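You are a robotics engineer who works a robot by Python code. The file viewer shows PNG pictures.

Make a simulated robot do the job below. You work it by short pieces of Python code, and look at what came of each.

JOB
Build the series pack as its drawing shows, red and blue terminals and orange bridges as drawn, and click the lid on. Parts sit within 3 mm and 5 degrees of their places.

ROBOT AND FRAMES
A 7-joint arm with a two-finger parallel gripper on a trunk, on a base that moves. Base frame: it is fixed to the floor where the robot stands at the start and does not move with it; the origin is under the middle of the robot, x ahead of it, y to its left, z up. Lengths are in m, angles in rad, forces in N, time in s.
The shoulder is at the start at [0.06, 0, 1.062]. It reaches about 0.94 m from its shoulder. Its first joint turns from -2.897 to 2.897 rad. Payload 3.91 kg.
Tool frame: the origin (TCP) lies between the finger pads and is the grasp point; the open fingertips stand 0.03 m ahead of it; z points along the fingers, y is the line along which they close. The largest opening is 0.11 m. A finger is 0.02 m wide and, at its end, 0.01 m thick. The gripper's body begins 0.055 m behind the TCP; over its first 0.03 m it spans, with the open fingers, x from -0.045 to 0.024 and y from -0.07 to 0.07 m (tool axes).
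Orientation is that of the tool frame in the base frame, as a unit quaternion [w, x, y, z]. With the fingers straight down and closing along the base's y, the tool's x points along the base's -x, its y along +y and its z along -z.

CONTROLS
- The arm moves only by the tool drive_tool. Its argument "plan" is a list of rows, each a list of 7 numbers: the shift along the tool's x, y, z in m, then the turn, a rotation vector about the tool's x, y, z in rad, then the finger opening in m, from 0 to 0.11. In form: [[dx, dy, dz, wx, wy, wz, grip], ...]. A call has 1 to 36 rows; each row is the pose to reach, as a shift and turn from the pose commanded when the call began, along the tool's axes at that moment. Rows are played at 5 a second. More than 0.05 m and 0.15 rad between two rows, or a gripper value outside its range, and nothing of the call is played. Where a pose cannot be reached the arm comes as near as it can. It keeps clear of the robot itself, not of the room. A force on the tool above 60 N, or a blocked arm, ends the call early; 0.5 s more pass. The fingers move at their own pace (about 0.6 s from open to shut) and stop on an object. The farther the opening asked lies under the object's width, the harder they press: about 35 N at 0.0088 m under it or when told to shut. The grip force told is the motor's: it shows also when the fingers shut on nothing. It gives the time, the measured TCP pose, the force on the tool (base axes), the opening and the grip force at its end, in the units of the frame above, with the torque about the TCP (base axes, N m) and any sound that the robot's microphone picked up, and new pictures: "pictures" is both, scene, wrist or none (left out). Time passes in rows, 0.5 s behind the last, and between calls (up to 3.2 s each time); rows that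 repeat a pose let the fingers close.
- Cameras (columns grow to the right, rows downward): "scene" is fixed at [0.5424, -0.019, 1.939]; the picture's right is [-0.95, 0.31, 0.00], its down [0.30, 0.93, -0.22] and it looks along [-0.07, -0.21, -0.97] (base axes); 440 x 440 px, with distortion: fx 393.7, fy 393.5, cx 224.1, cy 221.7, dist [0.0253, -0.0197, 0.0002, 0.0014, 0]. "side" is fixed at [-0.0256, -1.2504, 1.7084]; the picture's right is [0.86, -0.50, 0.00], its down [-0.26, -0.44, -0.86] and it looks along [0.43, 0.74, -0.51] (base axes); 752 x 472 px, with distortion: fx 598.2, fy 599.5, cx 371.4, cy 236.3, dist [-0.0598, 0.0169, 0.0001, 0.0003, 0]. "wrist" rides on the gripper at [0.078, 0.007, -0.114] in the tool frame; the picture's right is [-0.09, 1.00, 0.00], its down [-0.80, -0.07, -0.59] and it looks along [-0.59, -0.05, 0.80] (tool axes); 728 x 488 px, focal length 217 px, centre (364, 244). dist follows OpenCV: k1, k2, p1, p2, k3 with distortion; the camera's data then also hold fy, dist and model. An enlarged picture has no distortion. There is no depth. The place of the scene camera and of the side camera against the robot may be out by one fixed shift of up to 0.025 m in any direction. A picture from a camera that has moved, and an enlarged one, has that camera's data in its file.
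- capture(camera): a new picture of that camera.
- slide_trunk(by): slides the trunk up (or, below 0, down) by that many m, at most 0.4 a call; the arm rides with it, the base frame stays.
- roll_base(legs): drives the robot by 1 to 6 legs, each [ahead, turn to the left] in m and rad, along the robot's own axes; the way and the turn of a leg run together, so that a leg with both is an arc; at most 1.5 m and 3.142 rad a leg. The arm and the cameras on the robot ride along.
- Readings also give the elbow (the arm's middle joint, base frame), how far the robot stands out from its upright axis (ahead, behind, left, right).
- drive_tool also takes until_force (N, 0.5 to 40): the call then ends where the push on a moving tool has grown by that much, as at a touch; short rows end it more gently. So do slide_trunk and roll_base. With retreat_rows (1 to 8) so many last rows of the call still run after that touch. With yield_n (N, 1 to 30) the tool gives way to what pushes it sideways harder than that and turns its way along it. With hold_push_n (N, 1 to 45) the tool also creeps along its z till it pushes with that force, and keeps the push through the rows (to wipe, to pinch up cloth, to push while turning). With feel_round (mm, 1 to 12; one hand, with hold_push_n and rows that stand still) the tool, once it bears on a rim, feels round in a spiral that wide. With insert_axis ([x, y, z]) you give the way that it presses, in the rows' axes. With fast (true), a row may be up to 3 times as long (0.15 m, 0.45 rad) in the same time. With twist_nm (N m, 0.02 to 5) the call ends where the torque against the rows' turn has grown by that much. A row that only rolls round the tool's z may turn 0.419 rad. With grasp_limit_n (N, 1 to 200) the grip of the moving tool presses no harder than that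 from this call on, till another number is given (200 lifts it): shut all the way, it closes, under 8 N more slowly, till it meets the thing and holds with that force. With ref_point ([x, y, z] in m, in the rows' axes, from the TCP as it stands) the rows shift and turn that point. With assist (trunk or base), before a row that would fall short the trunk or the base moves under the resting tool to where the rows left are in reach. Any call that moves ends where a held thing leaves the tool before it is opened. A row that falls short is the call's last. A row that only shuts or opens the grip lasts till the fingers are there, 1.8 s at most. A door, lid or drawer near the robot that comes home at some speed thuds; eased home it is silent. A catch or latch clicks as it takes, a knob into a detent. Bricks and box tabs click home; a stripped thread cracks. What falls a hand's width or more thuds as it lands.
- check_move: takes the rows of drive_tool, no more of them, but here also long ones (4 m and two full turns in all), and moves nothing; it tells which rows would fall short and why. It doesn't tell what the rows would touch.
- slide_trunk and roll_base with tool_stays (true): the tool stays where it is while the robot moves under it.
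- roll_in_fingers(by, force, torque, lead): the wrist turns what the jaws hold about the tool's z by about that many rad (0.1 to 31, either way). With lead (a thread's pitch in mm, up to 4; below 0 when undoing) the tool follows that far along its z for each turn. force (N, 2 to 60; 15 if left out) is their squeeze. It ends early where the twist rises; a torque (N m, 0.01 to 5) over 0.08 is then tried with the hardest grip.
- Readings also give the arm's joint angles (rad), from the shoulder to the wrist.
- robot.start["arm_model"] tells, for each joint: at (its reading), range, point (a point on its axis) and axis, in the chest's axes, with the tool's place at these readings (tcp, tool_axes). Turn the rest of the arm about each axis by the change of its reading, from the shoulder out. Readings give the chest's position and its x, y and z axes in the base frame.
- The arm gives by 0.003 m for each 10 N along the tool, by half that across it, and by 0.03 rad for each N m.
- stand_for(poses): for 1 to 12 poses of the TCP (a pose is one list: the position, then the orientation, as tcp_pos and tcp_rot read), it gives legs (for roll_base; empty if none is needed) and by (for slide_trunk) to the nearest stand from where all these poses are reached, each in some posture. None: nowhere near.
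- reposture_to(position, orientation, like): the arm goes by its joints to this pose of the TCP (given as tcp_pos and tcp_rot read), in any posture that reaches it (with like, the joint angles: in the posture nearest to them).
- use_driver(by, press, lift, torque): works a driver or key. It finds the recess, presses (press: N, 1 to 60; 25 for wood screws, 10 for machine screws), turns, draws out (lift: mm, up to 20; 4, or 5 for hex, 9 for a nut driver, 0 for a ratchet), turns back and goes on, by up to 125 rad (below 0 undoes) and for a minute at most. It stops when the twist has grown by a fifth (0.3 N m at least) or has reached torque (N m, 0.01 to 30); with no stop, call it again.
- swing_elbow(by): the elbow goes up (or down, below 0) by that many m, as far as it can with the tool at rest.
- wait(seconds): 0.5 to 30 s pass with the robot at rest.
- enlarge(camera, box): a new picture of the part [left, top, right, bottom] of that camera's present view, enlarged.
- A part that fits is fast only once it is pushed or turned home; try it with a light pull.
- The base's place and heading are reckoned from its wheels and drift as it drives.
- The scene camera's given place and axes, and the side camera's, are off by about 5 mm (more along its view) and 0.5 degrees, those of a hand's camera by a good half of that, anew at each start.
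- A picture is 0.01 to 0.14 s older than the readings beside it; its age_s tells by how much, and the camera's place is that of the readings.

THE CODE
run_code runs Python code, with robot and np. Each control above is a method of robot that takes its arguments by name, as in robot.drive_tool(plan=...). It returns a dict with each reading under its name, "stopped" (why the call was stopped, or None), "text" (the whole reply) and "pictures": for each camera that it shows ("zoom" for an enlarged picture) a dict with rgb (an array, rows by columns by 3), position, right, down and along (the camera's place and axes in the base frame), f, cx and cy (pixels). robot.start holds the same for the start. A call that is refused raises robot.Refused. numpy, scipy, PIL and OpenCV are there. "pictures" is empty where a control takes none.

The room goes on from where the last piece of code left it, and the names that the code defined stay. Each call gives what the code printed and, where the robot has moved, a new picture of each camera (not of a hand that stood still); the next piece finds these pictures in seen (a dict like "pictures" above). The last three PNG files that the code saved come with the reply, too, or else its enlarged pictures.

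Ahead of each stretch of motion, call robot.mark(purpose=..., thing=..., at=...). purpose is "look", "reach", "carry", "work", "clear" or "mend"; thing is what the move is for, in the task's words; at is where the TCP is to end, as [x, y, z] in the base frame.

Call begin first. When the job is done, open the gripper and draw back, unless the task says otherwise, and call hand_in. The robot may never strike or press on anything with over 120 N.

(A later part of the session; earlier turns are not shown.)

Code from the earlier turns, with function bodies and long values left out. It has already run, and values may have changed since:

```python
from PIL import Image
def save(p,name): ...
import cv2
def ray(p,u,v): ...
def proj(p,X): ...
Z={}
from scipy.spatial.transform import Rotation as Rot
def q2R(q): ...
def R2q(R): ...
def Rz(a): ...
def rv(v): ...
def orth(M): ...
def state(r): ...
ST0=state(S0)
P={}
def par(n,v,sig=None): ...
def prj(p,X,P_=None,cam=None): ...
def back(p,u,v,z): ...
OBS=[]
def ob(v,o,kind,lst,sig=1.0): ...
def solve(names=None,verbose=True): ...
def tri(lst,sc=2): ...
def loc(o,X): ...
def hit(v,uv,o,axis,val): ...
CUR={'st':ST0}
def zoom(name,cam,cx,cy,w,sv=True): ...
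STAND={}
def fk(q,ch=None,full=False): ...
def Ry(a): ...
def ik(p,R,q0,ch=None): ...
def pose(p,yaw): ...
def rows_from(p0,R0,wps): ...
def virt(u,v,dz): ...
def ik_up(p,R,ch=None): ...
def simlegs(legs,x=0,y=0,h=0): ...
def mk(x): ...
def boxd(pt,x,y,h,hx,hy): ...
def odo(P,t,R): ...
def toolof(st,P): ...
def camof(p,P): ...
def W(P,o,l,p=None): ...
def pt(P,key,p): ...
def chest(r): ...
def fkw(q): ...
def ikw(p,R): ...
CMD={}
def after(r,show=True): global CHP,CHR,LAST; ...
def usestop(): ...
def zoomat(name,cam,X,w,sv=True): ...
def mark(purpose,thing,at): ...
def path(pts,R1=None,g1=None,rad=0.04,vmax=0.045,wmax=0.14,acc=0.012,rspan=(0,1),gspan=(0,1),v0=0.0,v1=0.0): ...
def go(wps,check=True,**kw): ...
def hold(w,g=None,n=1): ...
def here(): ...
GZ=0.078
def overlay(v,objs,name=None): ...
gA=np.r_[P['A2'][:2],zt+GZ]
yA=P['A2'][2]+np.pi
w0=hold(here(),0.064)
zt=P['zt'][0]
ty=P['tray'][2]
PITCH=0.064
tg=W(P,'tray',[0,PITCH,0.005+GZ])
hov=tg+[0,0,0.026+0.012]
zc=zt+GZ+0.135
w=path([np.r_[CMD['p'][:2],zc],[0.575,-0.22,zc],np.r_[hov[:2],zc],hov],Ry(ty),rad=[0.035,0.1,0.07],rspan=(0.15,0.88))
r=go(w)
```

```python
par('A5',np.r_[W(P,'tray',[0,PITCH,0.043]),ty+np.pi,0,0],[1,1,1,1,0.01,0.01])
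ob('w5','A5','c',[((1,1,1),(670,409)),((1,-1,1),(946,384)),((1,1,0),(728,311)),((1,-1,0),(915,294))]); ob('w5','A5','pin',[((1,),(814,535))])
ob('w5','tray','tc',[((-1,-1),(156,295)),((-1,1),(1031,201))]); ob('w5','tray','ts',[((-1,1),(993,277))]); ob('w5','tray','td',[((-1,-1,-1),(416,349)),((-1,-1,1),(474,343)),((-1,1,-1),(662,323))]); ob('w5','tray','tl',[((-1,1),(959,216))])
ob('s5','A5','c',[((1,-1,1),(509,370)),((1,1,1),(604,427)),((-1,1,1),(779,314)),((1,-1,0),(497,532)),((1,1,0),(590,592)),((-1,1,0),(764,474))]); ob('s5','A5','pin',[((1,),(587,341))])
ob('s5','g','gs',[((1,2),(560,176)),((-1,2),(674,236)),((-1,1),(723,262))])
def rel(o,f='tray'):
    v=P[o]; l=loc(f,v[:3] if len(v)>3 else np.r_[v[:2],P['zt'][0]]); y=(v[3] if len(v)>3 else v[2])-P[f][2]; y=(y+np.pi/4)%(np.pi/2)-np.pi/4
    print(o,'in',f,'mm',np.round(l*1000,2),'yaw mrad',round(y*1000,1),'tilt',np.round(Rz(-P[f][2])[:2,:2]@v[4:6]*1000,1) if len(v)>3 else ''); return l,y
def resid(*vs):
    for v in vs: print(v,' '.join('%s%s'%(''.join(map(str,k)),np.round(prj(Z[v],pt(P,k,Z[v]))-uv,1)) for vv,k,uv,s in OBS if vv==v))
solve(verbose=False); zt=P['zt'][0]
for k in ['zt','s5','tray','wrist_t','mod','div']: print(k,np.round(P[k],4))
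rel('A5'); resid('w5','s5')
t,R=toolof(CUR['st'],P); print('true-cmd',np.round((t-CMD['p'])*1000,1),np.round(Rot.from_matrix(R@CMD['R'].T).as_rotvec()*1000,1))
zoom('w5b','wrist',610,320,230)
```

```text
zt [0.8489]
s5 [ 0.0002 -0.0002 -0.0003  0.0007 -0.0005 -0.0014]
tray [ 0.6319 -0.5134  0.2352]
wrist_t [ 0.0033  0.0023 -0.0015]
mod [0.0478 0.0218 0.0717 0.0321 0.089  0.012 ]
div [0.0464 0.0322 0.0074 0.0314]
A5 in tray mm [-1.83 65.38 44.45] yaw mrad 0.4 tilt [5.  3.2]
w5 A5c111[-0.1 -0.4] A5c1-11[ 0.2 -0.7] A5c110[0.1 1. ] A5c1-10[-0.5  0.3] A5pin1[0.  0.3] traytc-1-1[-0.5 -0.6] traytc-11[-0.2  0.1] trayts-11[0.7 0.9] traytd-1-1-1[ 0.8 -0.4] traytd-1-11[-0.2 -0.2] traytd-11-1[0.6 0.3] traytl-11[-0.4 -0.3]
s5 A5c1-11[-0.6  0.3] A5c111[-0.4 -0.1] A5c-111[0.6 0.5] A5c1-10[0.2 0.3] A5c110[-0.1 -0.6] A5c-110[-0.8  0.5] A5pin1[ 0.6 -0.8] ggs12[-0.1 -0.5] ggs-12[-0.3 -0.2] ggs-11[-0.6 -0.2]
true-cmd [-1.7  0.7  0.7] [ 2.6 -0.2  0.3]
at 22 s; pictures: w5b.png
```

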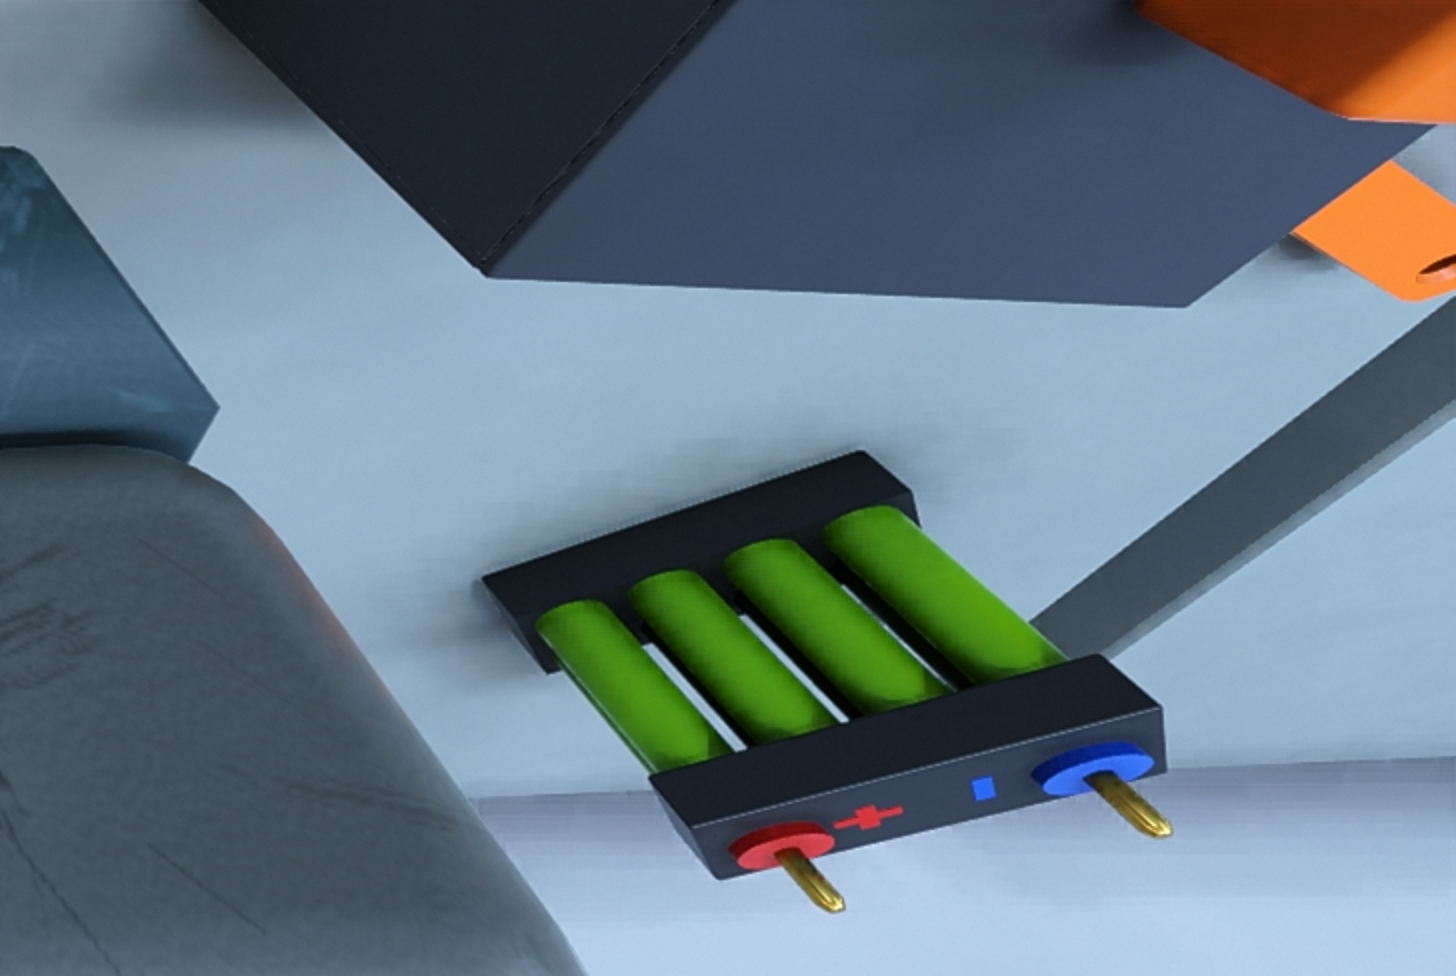

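```python
ob('w5b','C','c',[((1,-1,0),(481,579)),((-1,-1,0),(862,449)),((1,-1,1),(693,827)),((-1,-1,1),(1162,706)),((-1,1,1),(1166,771)),((1,1,1),(720,880))]); ob('w5b','lid','lc',[((1,1,1),(1186,307)),((1,-1,1),(489,278))])
solve(verbose=False); zt=P['zt'][0]; resid('w5b'); l,y=rel('A5'); ty=P['tray'][2]; PITCH=2*P['div'][1]
def go(wps,check=True,**kw):
    rows=rows_from(CMD['p'],CMD['R'],wps); assert len(rows)<=36,len(rows)
    if check:
        t=robot.check_move(plan=rows)['text']; assert t.startswith('every row'),t
    r=robot.drive_tool(plan=rows,**kw)
    CMD.update(p=np.array(wps[-1][0]),R=wps[-1][1],g=wps[-1][2])
    after(r)
    if r['stopped']: print('   (stopped: commanded place taken from the reading)'); CMD['p']=np.array(r['tcp_pos'])
    return r
d=Rz(ty)@np.array([-l[0],PITCH-l[1],0]); p0=CMD['p'].copy(); dz=l[2]-0.005
print(d,dz)
w=[(p0+d*min(1,(i+1)/2)-[0,0,z],CMD['R'],0.0) for i,z in enumerate(np.linspace(0,dz+0.0035,10)[1:])]; w+=hold(w)
r=go(w,until_force=20)
zoom('w6','wrist',330,190,420); zoomat('s6','side',W(P,'tray',[0,0.04,0.06]),170)
```

```text
w5b Cc1-10[ 0.6 -0.9] Cc-1-10[0.7 0.5] Cc1-11[-1.4  0.2] Cc-1-11[0.3 0.1] Cc-111[ 0.6 -0. ] Cc111[-1.  -0.2] lidlc111[-0.  0.] lidlc1-11[-1.1 -0.3]
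A5 in tray mm [-1.81 65.35 44.4 ] yaw mrad 0.7 tilt [5.1 3.8]
[ 0.00200765 -0.00061886  0.        ] 0.03939584368697658
t: 25.0 | tcp_pos: [0.6171, -0.4524, 0.9331] | tcp_rot: [-0.002, -0.117, 0.993, 0.002] | contact_force: [-3.4, 0.8, -2.6] | moment: [0.02, 0.1, 0.02] | finger_gap: 0.0441 | finger_force: 35.0 | joint angles: [0.251, 0.536, -0.374, 2.21, 0.424, 0.468, -0.981] | elbow: [0.4695, -0.3372, 1.4344] | joints allow a turn about the tool's z of: [4.712, -3.491] | trunk travel left (down, up): [-0.572, 0.038] | stopped in row 10: the force on the tool changed by as much as was asked; the commanded pose now lies on the row's line, as far along as the tool got
    s6 meas-cmd mm [-2.1 -0.4  6.4] mrad [ 3.5  4.4 -0.3] stopped stopped in row 10: the force on the tool changed by as much as was asked; the commanded pose now lies on the row's line, as far along as the tool got
   (stopped: commanded place taken from the reading)
at 25 s; pictures: scene, wrist, side, w6.png, s6.png
```

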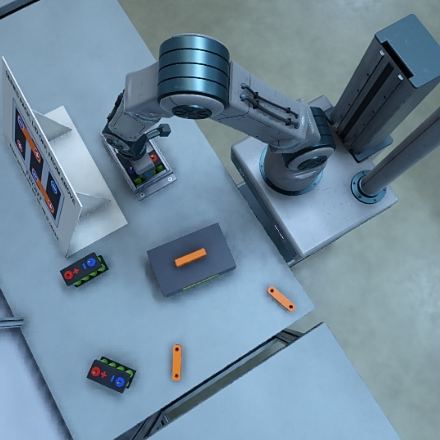

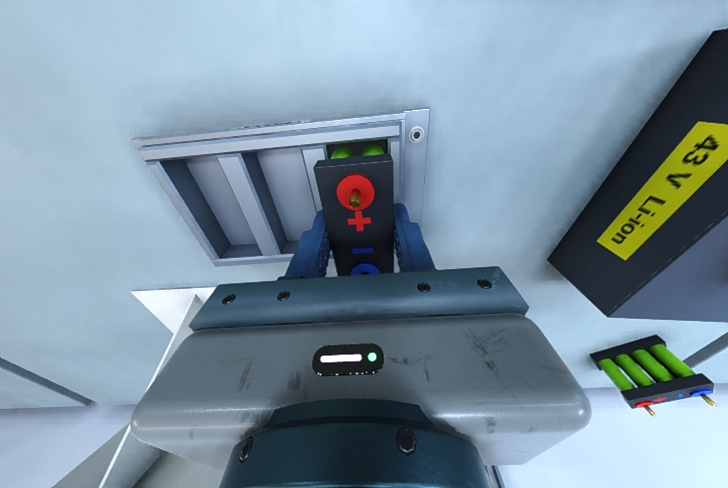

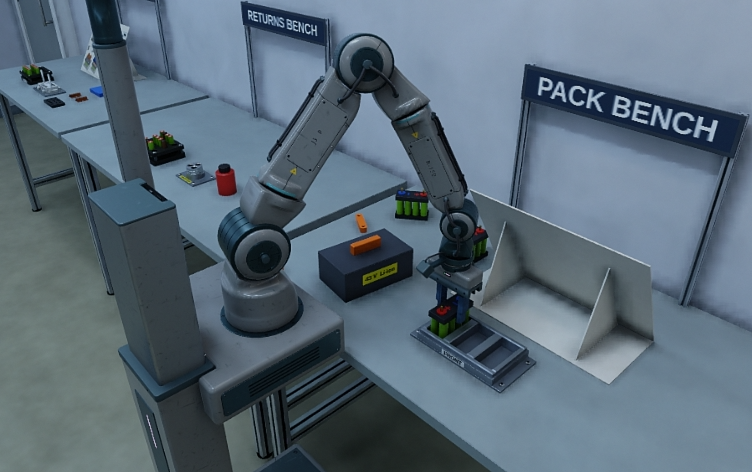

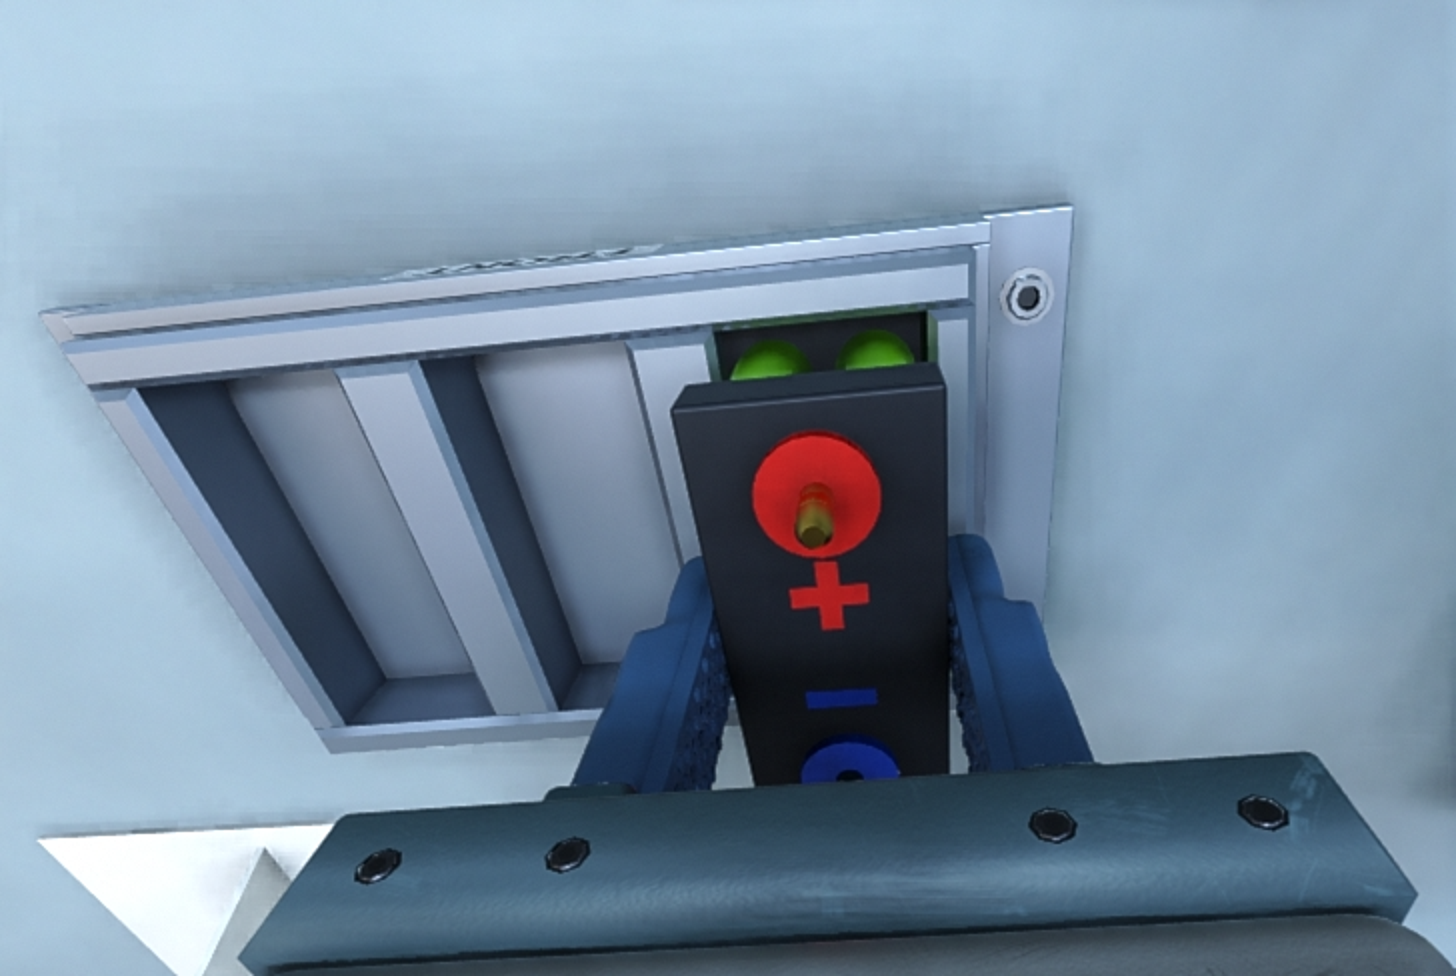

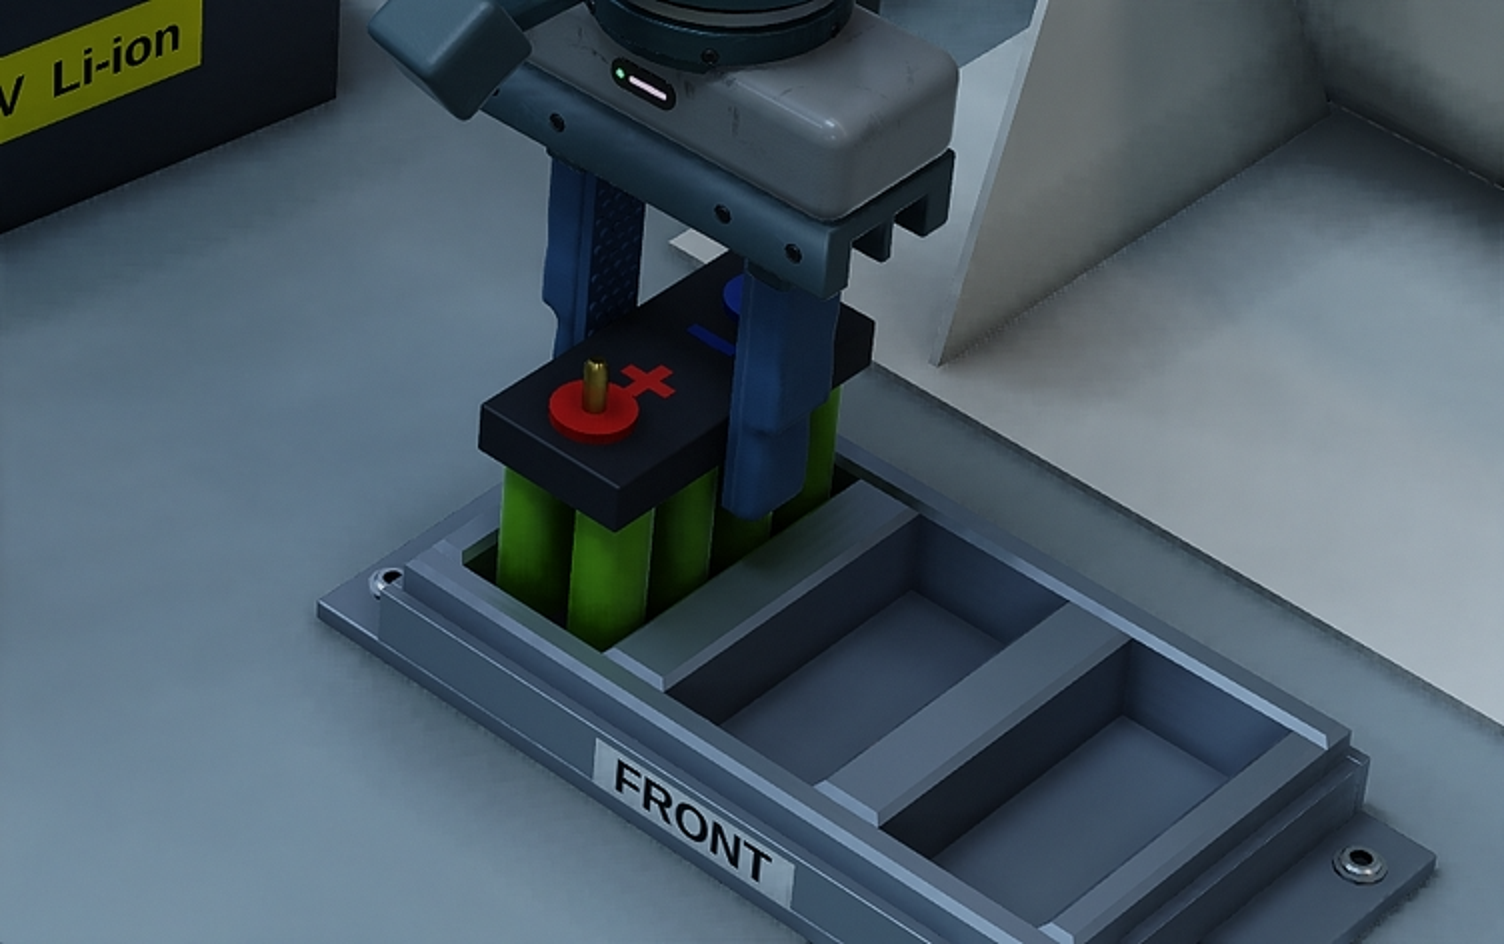

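```python
CMD['p'][:2]=w[-1][0][:2]
def go(wps,check=True,**kw):
    rows=rows_from(CMD['p'],CMD['R'],wps); assert len(rows)<=36,len(rows)
    if check:
        t=robot.check_move(plan=rows)['text']; assert t.startswith('every row'),t
    r=robot.drive_tool(plan=rows,**kw)
    CMD.update(p=np.array(wps[-1][0]),R=wps[-1][1],g=wps[-1][2])
    after(r)
    if r['stopped']: print('   (STOPPED: commanded height taken from the reading)'); CMD['p'][2]=r['tcp_pos'][2]
    return r
par('A6',np.r_[W(P,'tray',[0,PITCH,0.005]),ty+np.pi,0,0],[1,1,1,1,0.01,0.01])
ob('w6','A6','c',[((1,1,1),(670,409)),((1,-1,1),(946,384))]); ob('w6','A6','pin',[((1,),(814,535))])
ob('w6','tray','tc',[((-1,1),(1074,206))]); ob('w6','tray','ts',[((-1,1),(1028,296))]); ob('w6','tray','td',[((-1,-1,-1),(339,378)),((-1,-1,1),(410,371)),((-1,1,-1),(633,351)),((-1,1,1),(705,345))]); ob('w6','tray','tl',[((-1,1),(991,221))])
ob('s6','A6','c',[((1,-1,1),(481,404)),((1,1,1),(618,487)),((-1,1,1),(875,321))]); ob('s6','A6','pin',[((1,),(596,361))])
ob('s6','g','gs',[((1,2),(557,122)),((-1,2),(723,214)),((-1,1),(793,253))])
solve(verbose=False); zt=P['zt'][0]; rel('A6'); resid('w6','s6'); print(P['s6'],P['trd'],zt)
for uv in [(912,589),(1124,716)]: print(hit('s6',uv,'tray',0,0.049))
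for nm,l in [('topL',[('sD',(358,42)),('D',(327,625))]),('topR',[('sD',(1175,385)),('D',(12,27))])]:
    X,e=tri(l); STAND[nm]=X; print(nm,np.round(X,4),'B',np.round(loc('B',X),3))
X=back(Z['D'],263/2,829/2,zt); STAND['botL']=X; print(X,loc('B',X),P['B'])
# gripper body corners in tool frame
for l in [[('sF',(700,232)),('wF',(0,755))],[('sF',(715,357)),('wF',(88,641))]]:
    X,e=tri(l); t,R=toolof(ST0,P); print(R.T@(X-t),e)
zoom('s6b','side',440,205,260)
```

```text
A6 in tray mm [ 0.31 63.2   6.88] yaw mrad -0.1 tilt [1.4 3.8]
w6 A6c111[ 0.  -0.3] A6c1-11[ 0.2 -0.6] A6pin1[0.4 0.1] traytc-11[-0.4 -0.3] trayts-11[0.4 0.3] traytd-1-1-1[0.8 0.7] traytd-1-11[-0.8  0.9] traytd-11-1[ 0.6 -0.1] traytd-111[-0.1 -0.5] traytl-11[-0.7  0.5]
s6 A6c1-11[-0.1  0.1] A6c111[0.5 0.5] A6c-111[ 0.6 -0.3] A6pin1[ 0.6 -0.5] ggs12[ 0.1 -0. ] ggs-12[-0.4 -0.2] ggs-11[-0.2 -0.1]
[ 0.00048253  0.00027148 -0.00027739  0.00009402 -0.0008658   0.00141747] [0.06194454 0.12111675 0.00486035 0.0451459  0.11153252 0.00863296] 0.8491506477895538
[49.  22.8  5. ]
[ 49.  -41.7   4.6]
topL [ 0.7506 -0.3199  1.1129] B [-0.112 -0.066  0.264]
topR [ 0.8412 -0.7297  1.1132] B [-0.114 -0.486  0.264]
[ 0.89715734 -0.2881463   0.84915065] [ 0.03813557 -0.06769861  0.        ] [ 0.84494671 -0.23060089  0.22382307]
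[ 0.02269543 -0.05271666 -0.07066458] 0.0023446905188861324
[ 0.02174041 -0.05538206 -0.05444991] 3.2262108194806376e-05
at 25 s; pictures: s6b.png
```

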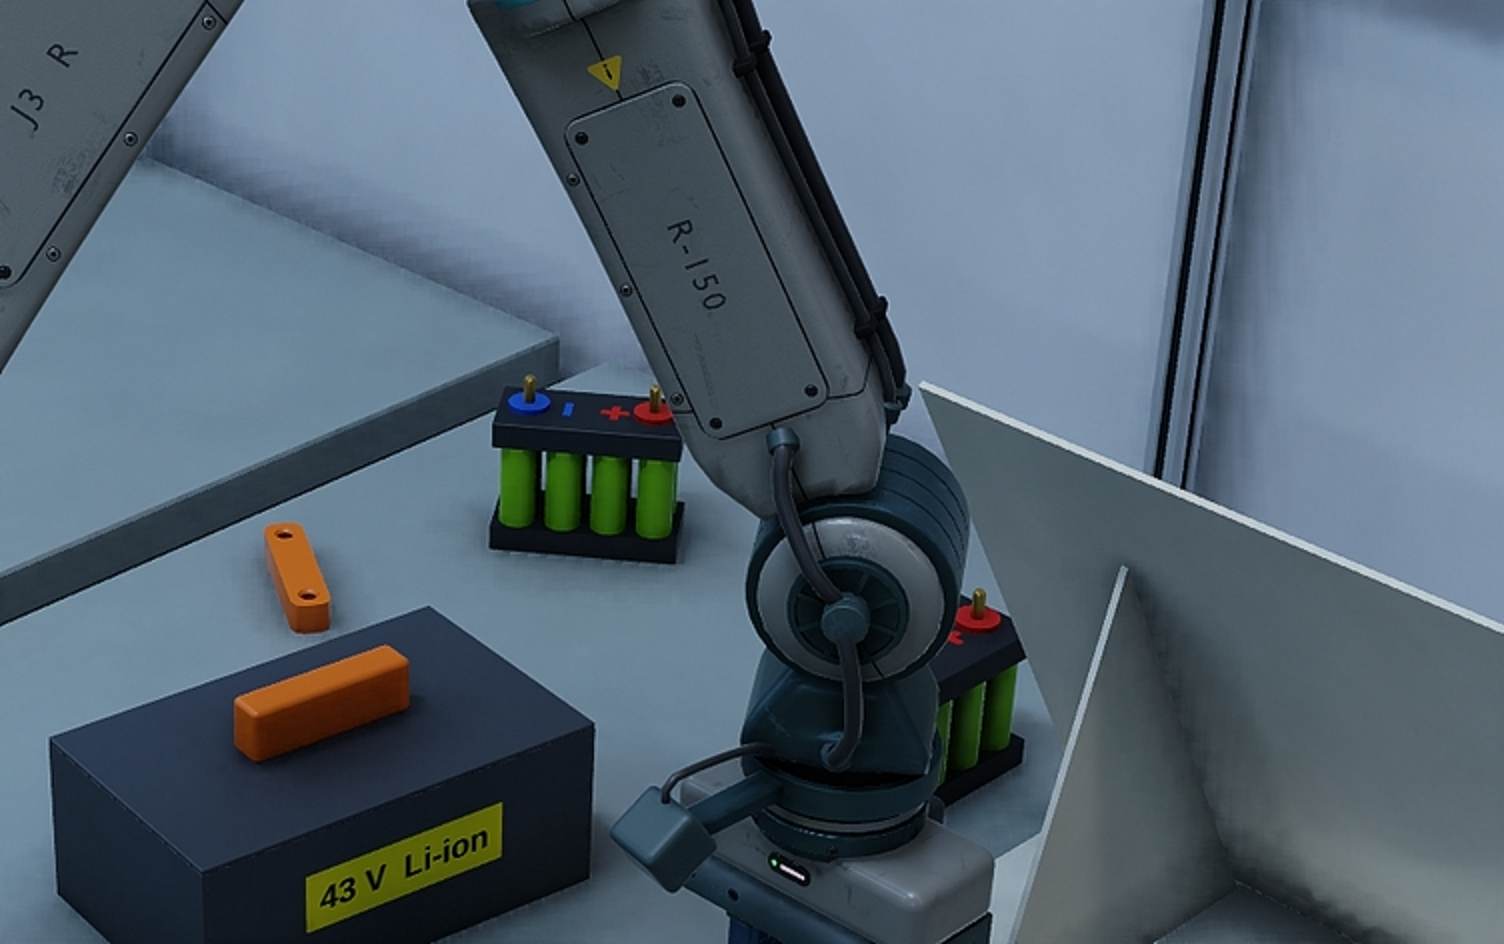

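```python
mark('work','press the first module home',CMD['p']-[0,0,0.002])
r=go(hold(here(),n=4),check=False,hold_push_n=25)
zoomat('s7','side',W(P,'tray',[0,0.04,0.06]),170,False); overlay('s7',[('A6','mod')])
```

```text
t: 25.9 | tcp_pos: [0.6168, -0.4522, 0.9328] | tcp_rot: [0.0, -0.118, 0.993, -0.002] | contact_force: [-4.6, 2.3, 19.2] | mean force: [-4.81, 2.19, 15.14] | moment: [-0.1, 0.26, 0.02] | finger_gap: 0.0441 | finger_force: 35.0 | joint angles: [0.255, 0.538, -0.37, 2.211, 0.428, 0.459, -0.983] | elbow: [0.4743, -0.3373, 1.4382] | joints allow a turn about the tool's z of: [4.712, -3.491] | trunk travel left (down, up): [-0.572, 0.038]
    s7 meas-cmd mm [-2.4 -0.2 -0.3] mrad [-4.  -0.5  1.7] stopped None
at 26 s; pictures: scene, wrist, side, s7.png
```

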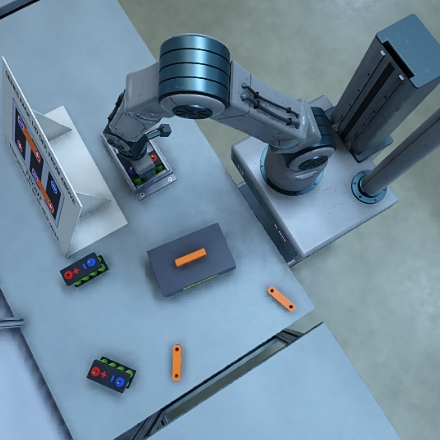

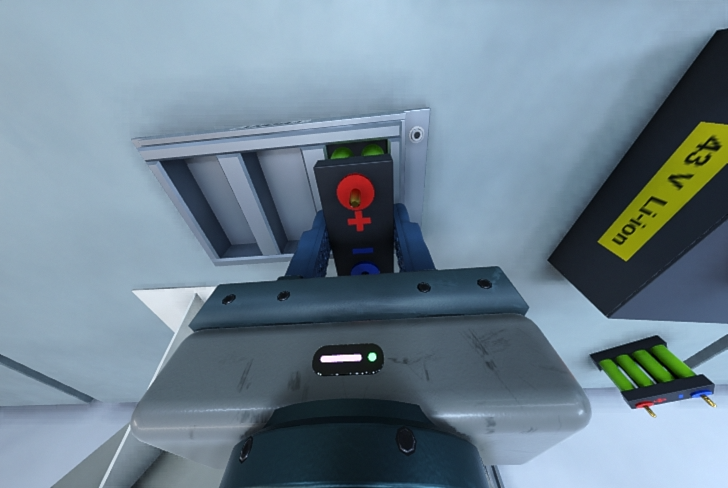

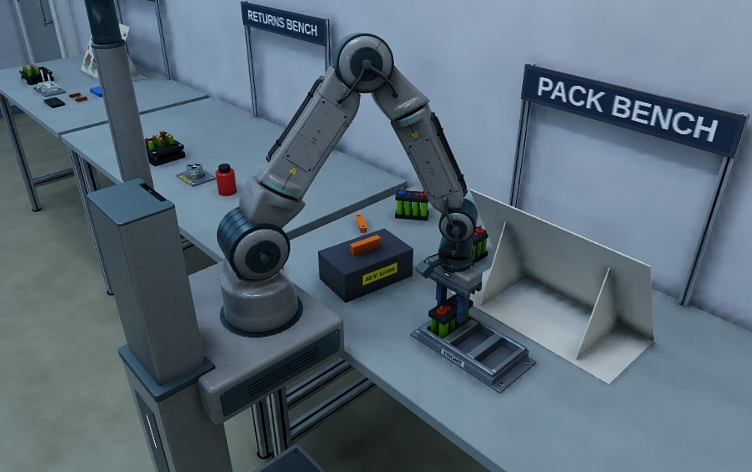

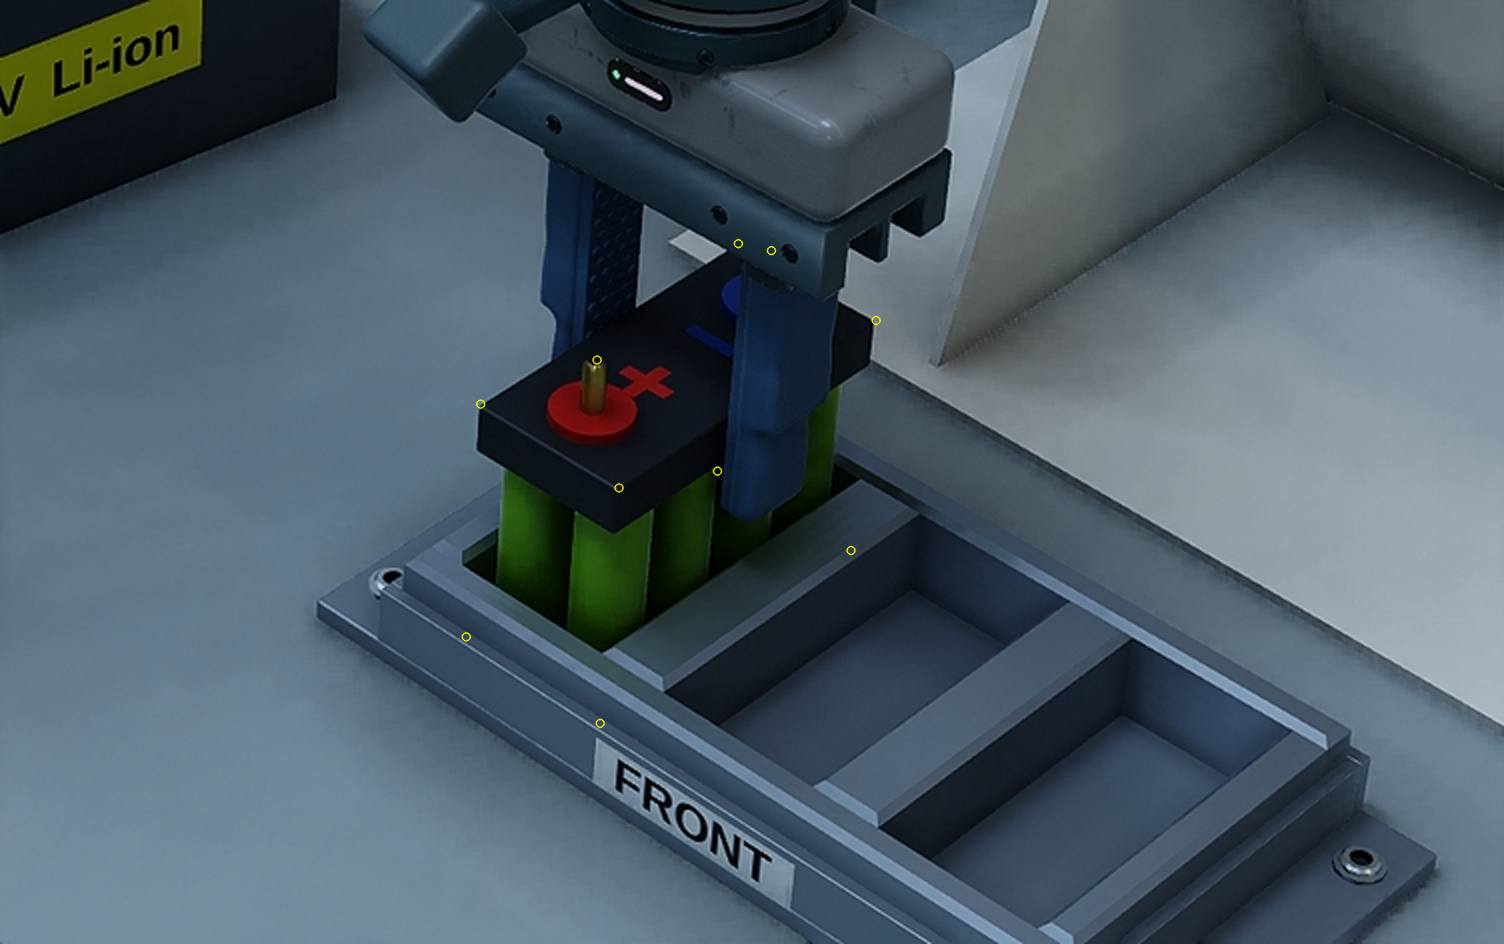

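```python
CMD['p'][2]=0.9328-0.005
yB=P['B'][2]; preB=W(P,'B',[0,0.012,0.15]); gB=W(P,'B',[0,0,GZ]); zc=zt+0.175
mark('clear','first battery module',np.r_[CMD['p'][:2],zc])
r=go([(CMD['p']+[0,0,0.004],CMD['R'],0.0),(CMD['p']+[0,0,0.004],CMD['R'],0.064)])
def standclear(w):
    a,b=STAND['topL'][:2],STAND['topR'][:2]; c=STAND['botL'][:2]
    def sd(p,a,b): t=np.clip((p-a)@(b-a)/((b-a)@(b-a)),0,1); return np.linalg.norm(p-a-t*(b-a))
    return np.round([sd(x[0][:2],a,b) for x in w],3)
w=path([np.r_[CMD['p'][:2],zc],W(P,'B',[-0.25,0.045,0.175]),W(P,'B',[-0.06,0.05,0.175]),preB],Ry(yB),rad=[0.03,0.09,0.06])
print(standclear(w)); assert standclear(w).min()>0.1
mark('reach','second battery module',gB)
r=go(w)
zoom('w9','wrist',364,200,420); zoomat('s9','side',W(P,'tray',[0,0.04,0.06]),170,False); overlay('s9',[('A6','mod')])
```

```text
t: 26.7 | tcp_pos: [0.6192, -0.4513, 0.9268] | tcp_rot: [0.0, -0.118, 0.993, -0.002] | contact_force: [0.1, 0.2, 0.3] | moment: [0.0, -0.01, -0.01] | finger_gap: 0.0636 | finger_force: 0.1 | joint angles: [0.262, 0.546, -0.36, 2.213, 0.435, 0.447, -0.988] | elbow: [0.4747, -0.3401, 1.4324] | joints allow a turn about the tool's z of: [4.712, -3.491] | trunk travel left (down, up): [-0.572, 0.038]
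    s8 meas-cmd mm [ 0.   0.7 -5. ] mrad [-4.  -0.5  1.7] stopped None
[0.157 0.157 0.157 0.155 0.151 0.148 0.15  0.146 0.132 0.117 0.115 0.121 0.128 0.134 0.136]
t: 30.1 | tcp_pos: [0.8433, -0.2171, 0.9934] | tcp_rot: [-0.001, -0.112, 0.994, -0.001] | contact_force: [0.3, -0.2, 0.1] | moment: [0.01, -0.03, 0.01] | finger_gap: 0.0636 | finger_force: 0.1 | joint angles: [-0.152, 0.812, -0.337, 1.396, 0.29, 0.986, -0.257] | elbow: [0.531, -0.2183, 1.3613] | joints allow a turn about the tool's z of: [3.665, -3.491] | trunk travel left (down, up): [-0.572, 0.038]
    s9 meas-cmd mm [ 1.   1.8 -5.8] mrad [-2.2  1.8  0.6] stopped None
at 30 s; pictures: scene, wrist, side, w9.png, s9.png
```

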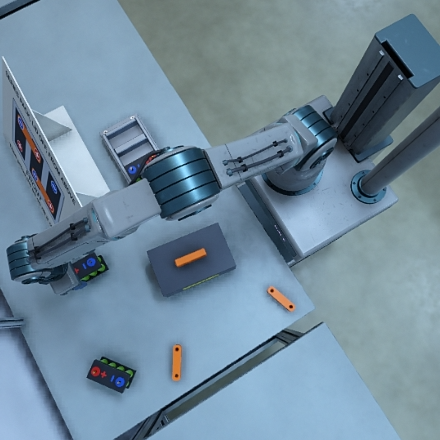

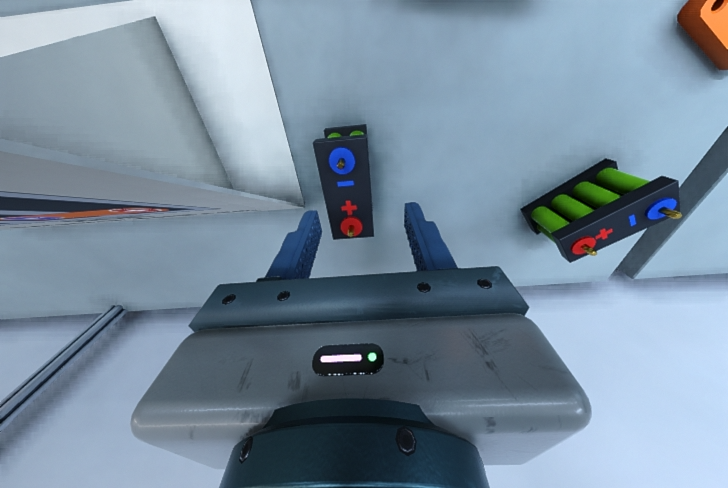

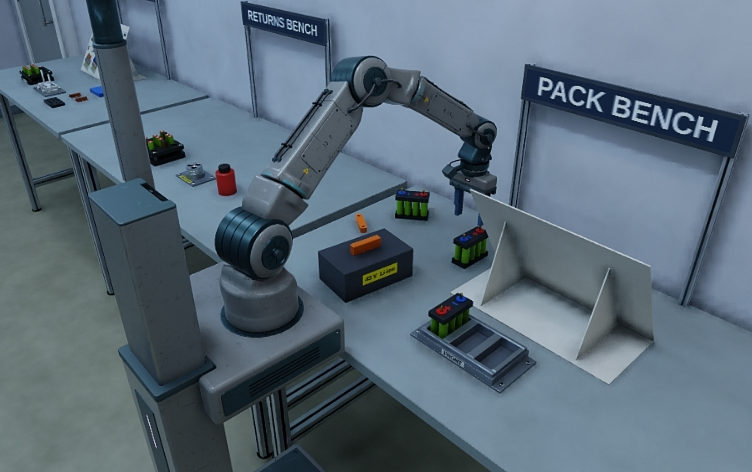

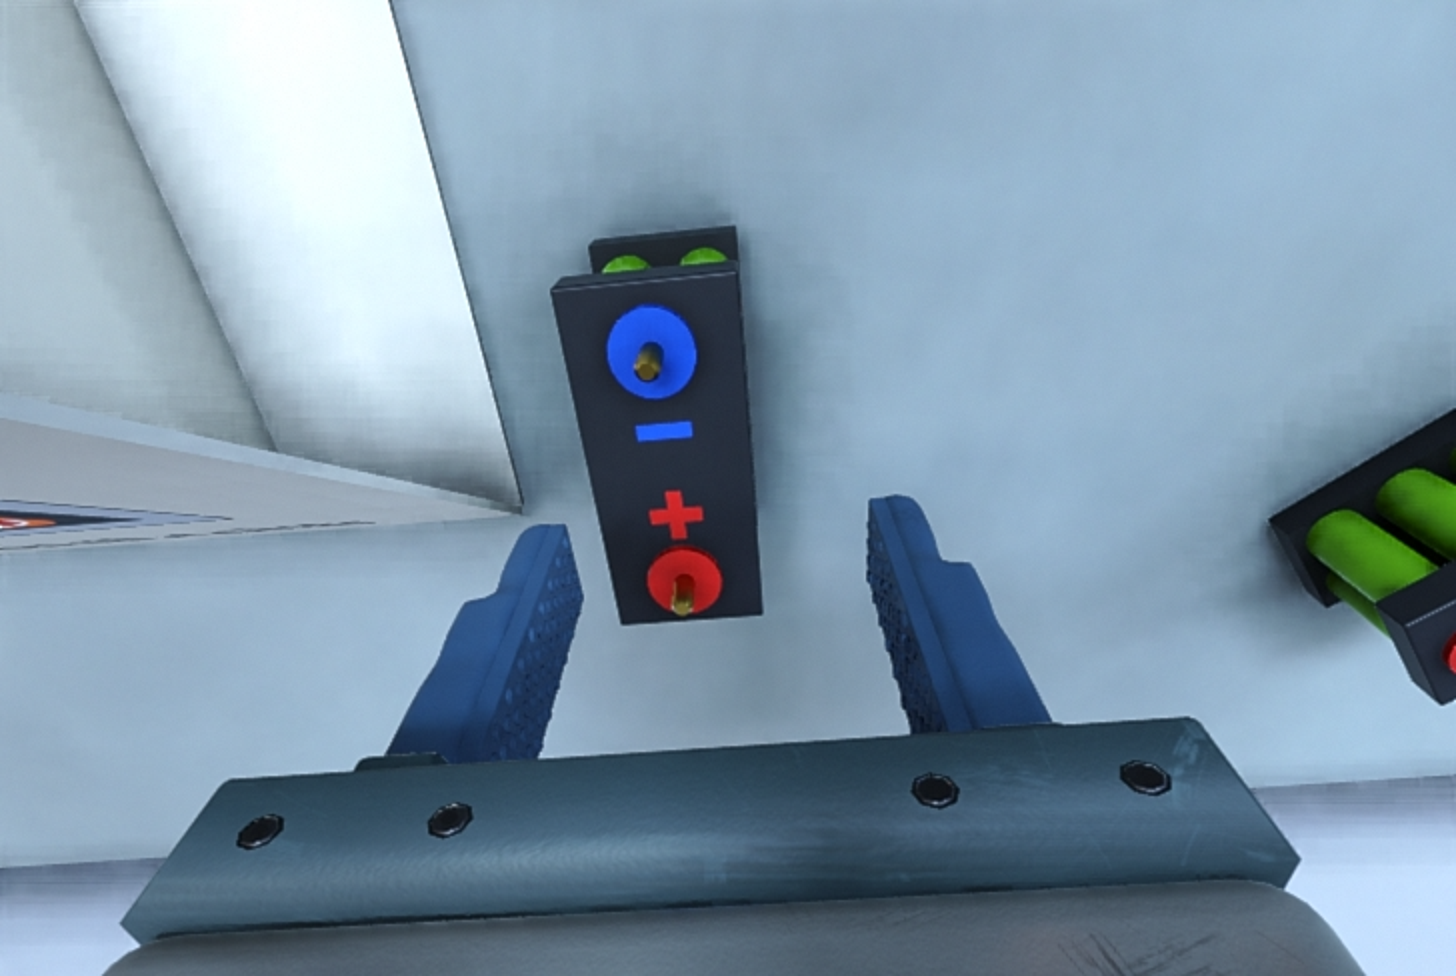

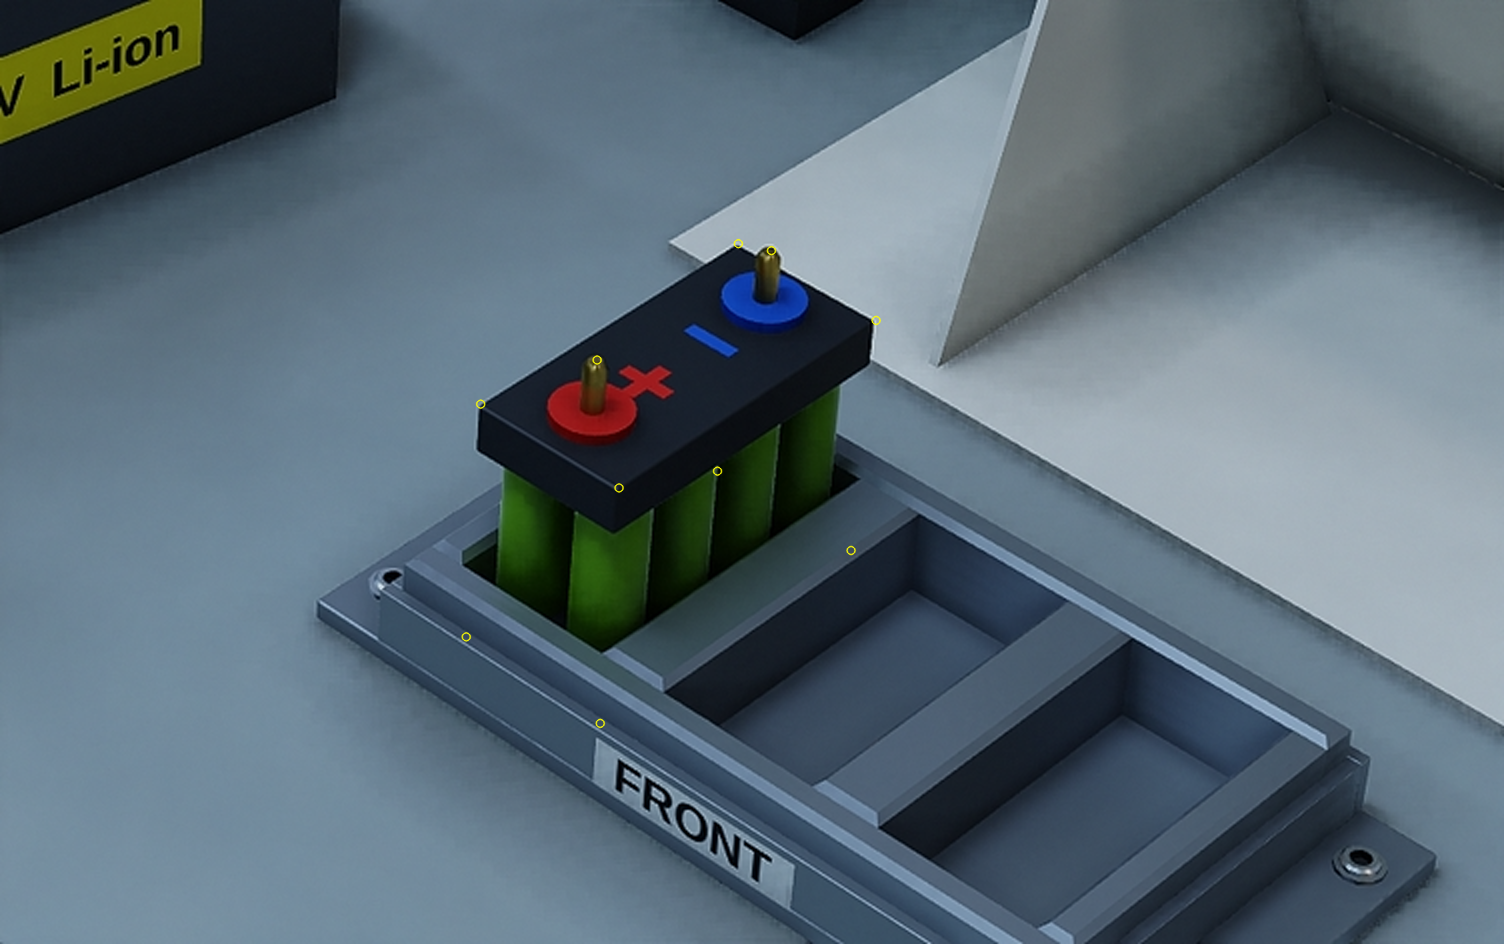

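```python
usestop(); CMD['p']=CMD['p']+[0,0.0005,-0.0055]
ob('w9','B','c',[((-1,-1,1),(551,292)),((-1,1,1),(738,272)),((1,-1,1),(621,625)),((1,1,1),(763,615)),((-1,-1,0),(595,240)),((-1,1,0),(736,226))]); ob('w9','B','pin',[((-1,),(646,370)),((1,),(682,608))])
ob('w9','C','c',[((1,-1,0),(1268,522)),((1,-1,1),(1407,625)),((1,1,1),(1442,704))])
resid('w9'); solve(verbose=False); zt=P['zt'][0]; resid('w9')
for k in ['zt','s9','tray','B','C']: print(k,np.round(P[k],4))
t,R=toolof(CUR['st'],P); e=t-CMD['p']; print('true-cmd',np.round(e*1000,1),np.round(Rot.from_matrix(R@CMD['R'].T).as_rotvec()*1000,1))
print('stand corner in B',loc('B',back(Z['w9'],523/2,513/2,zt)))
```

```text
w9 Bc-1-11[-0.9 -3.4] Bc-111[-0.4 -2.7] Bc1-11[ 0.  -1.1] Bc111[ 0.1 -1.3] Bc-1-10[-0.1 -1.8] Bc-110[-0.2 -2. ] Bpin-1[ 0.1 -1.3] Bpin1[ 0.2 -0.8] Cc1-10[ 0.7 -3.7] Cc1-11[-0.6 -1.4] Cc111[ 0.5 -0.8]
w9 Bc-1-11[-0.4 -1.3] Bc-111[-0.3 -0.5] Bc1-11[0.2 0.1] Bc111[0.1 0. ] Bc-1-10[ 0.2 -0. ] Bc-110[-0.  -0.1] Bpin-1[0.4 0.7] Bpin1[0.3 0.6] Cc1-10[ 0.4 -2.3] Cc1-11[-1.   0.1] Cc111[0.2 0.6]
zt [0.849]
s9 [-0.0005 -0.0001 -0.0001 -0.0005  0.0011  0.0002]
tray [ 0.6315 -0.5136  0.2344]
B [ 0.8453 -0.2306  0.2233]
C [ 0.8415  0.0429 -0.697 ]
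true-cmd [ 0.6  1.2 -0.3] [-2.7  2.8  0.8]
stand corner in B [ 0.0416278 -0.0673627  0.       ]
at 30 s; pictures: none, as the robot has not moved
```

```python
gB=W(P,'B',[0,0,GZ])-[0.0003,0.0003,0]; yB=P['B'][2]
w=path([gB+[0,0,0.03],gB],Ry(yB),0.064,acc=0.007,rad=0.02); w+=hold(w)+hold(w,0.0,1)
r=go(w)
zoom('w10','wrist',330,190,420)
```

```text
t: 32.5 | tcp_pos: [0.8442, -0.2318, 0.9277] | tcp_rot: [-0.001, -0.112, 0.994, 0.0] | contact_force: [0.2, 0.1, 0.5] | mean force: [0.41, -0.27, 0.23] | moment: [0.01, -0.03, -0.02] | finger_gap: 0.0437 | finger_force: 34.8 | joint angles: [-0.124, 0.909, -0.326, 1.419, 0.335, 0.871, -0.311] | elbow: [0.5567, -0.2174, 1.3328] | joints allow a turn about the tool's z of: [3.665, -3.491] | trunk travel left (down, up): [-0.572, 0.038]
    s10 meas-cmd mm [-0.8 -0.9  0.7] mrad [-0.2  2.   1.1] stopped None
at 33 s; pictures: scene, wrist, side, w10.png
```

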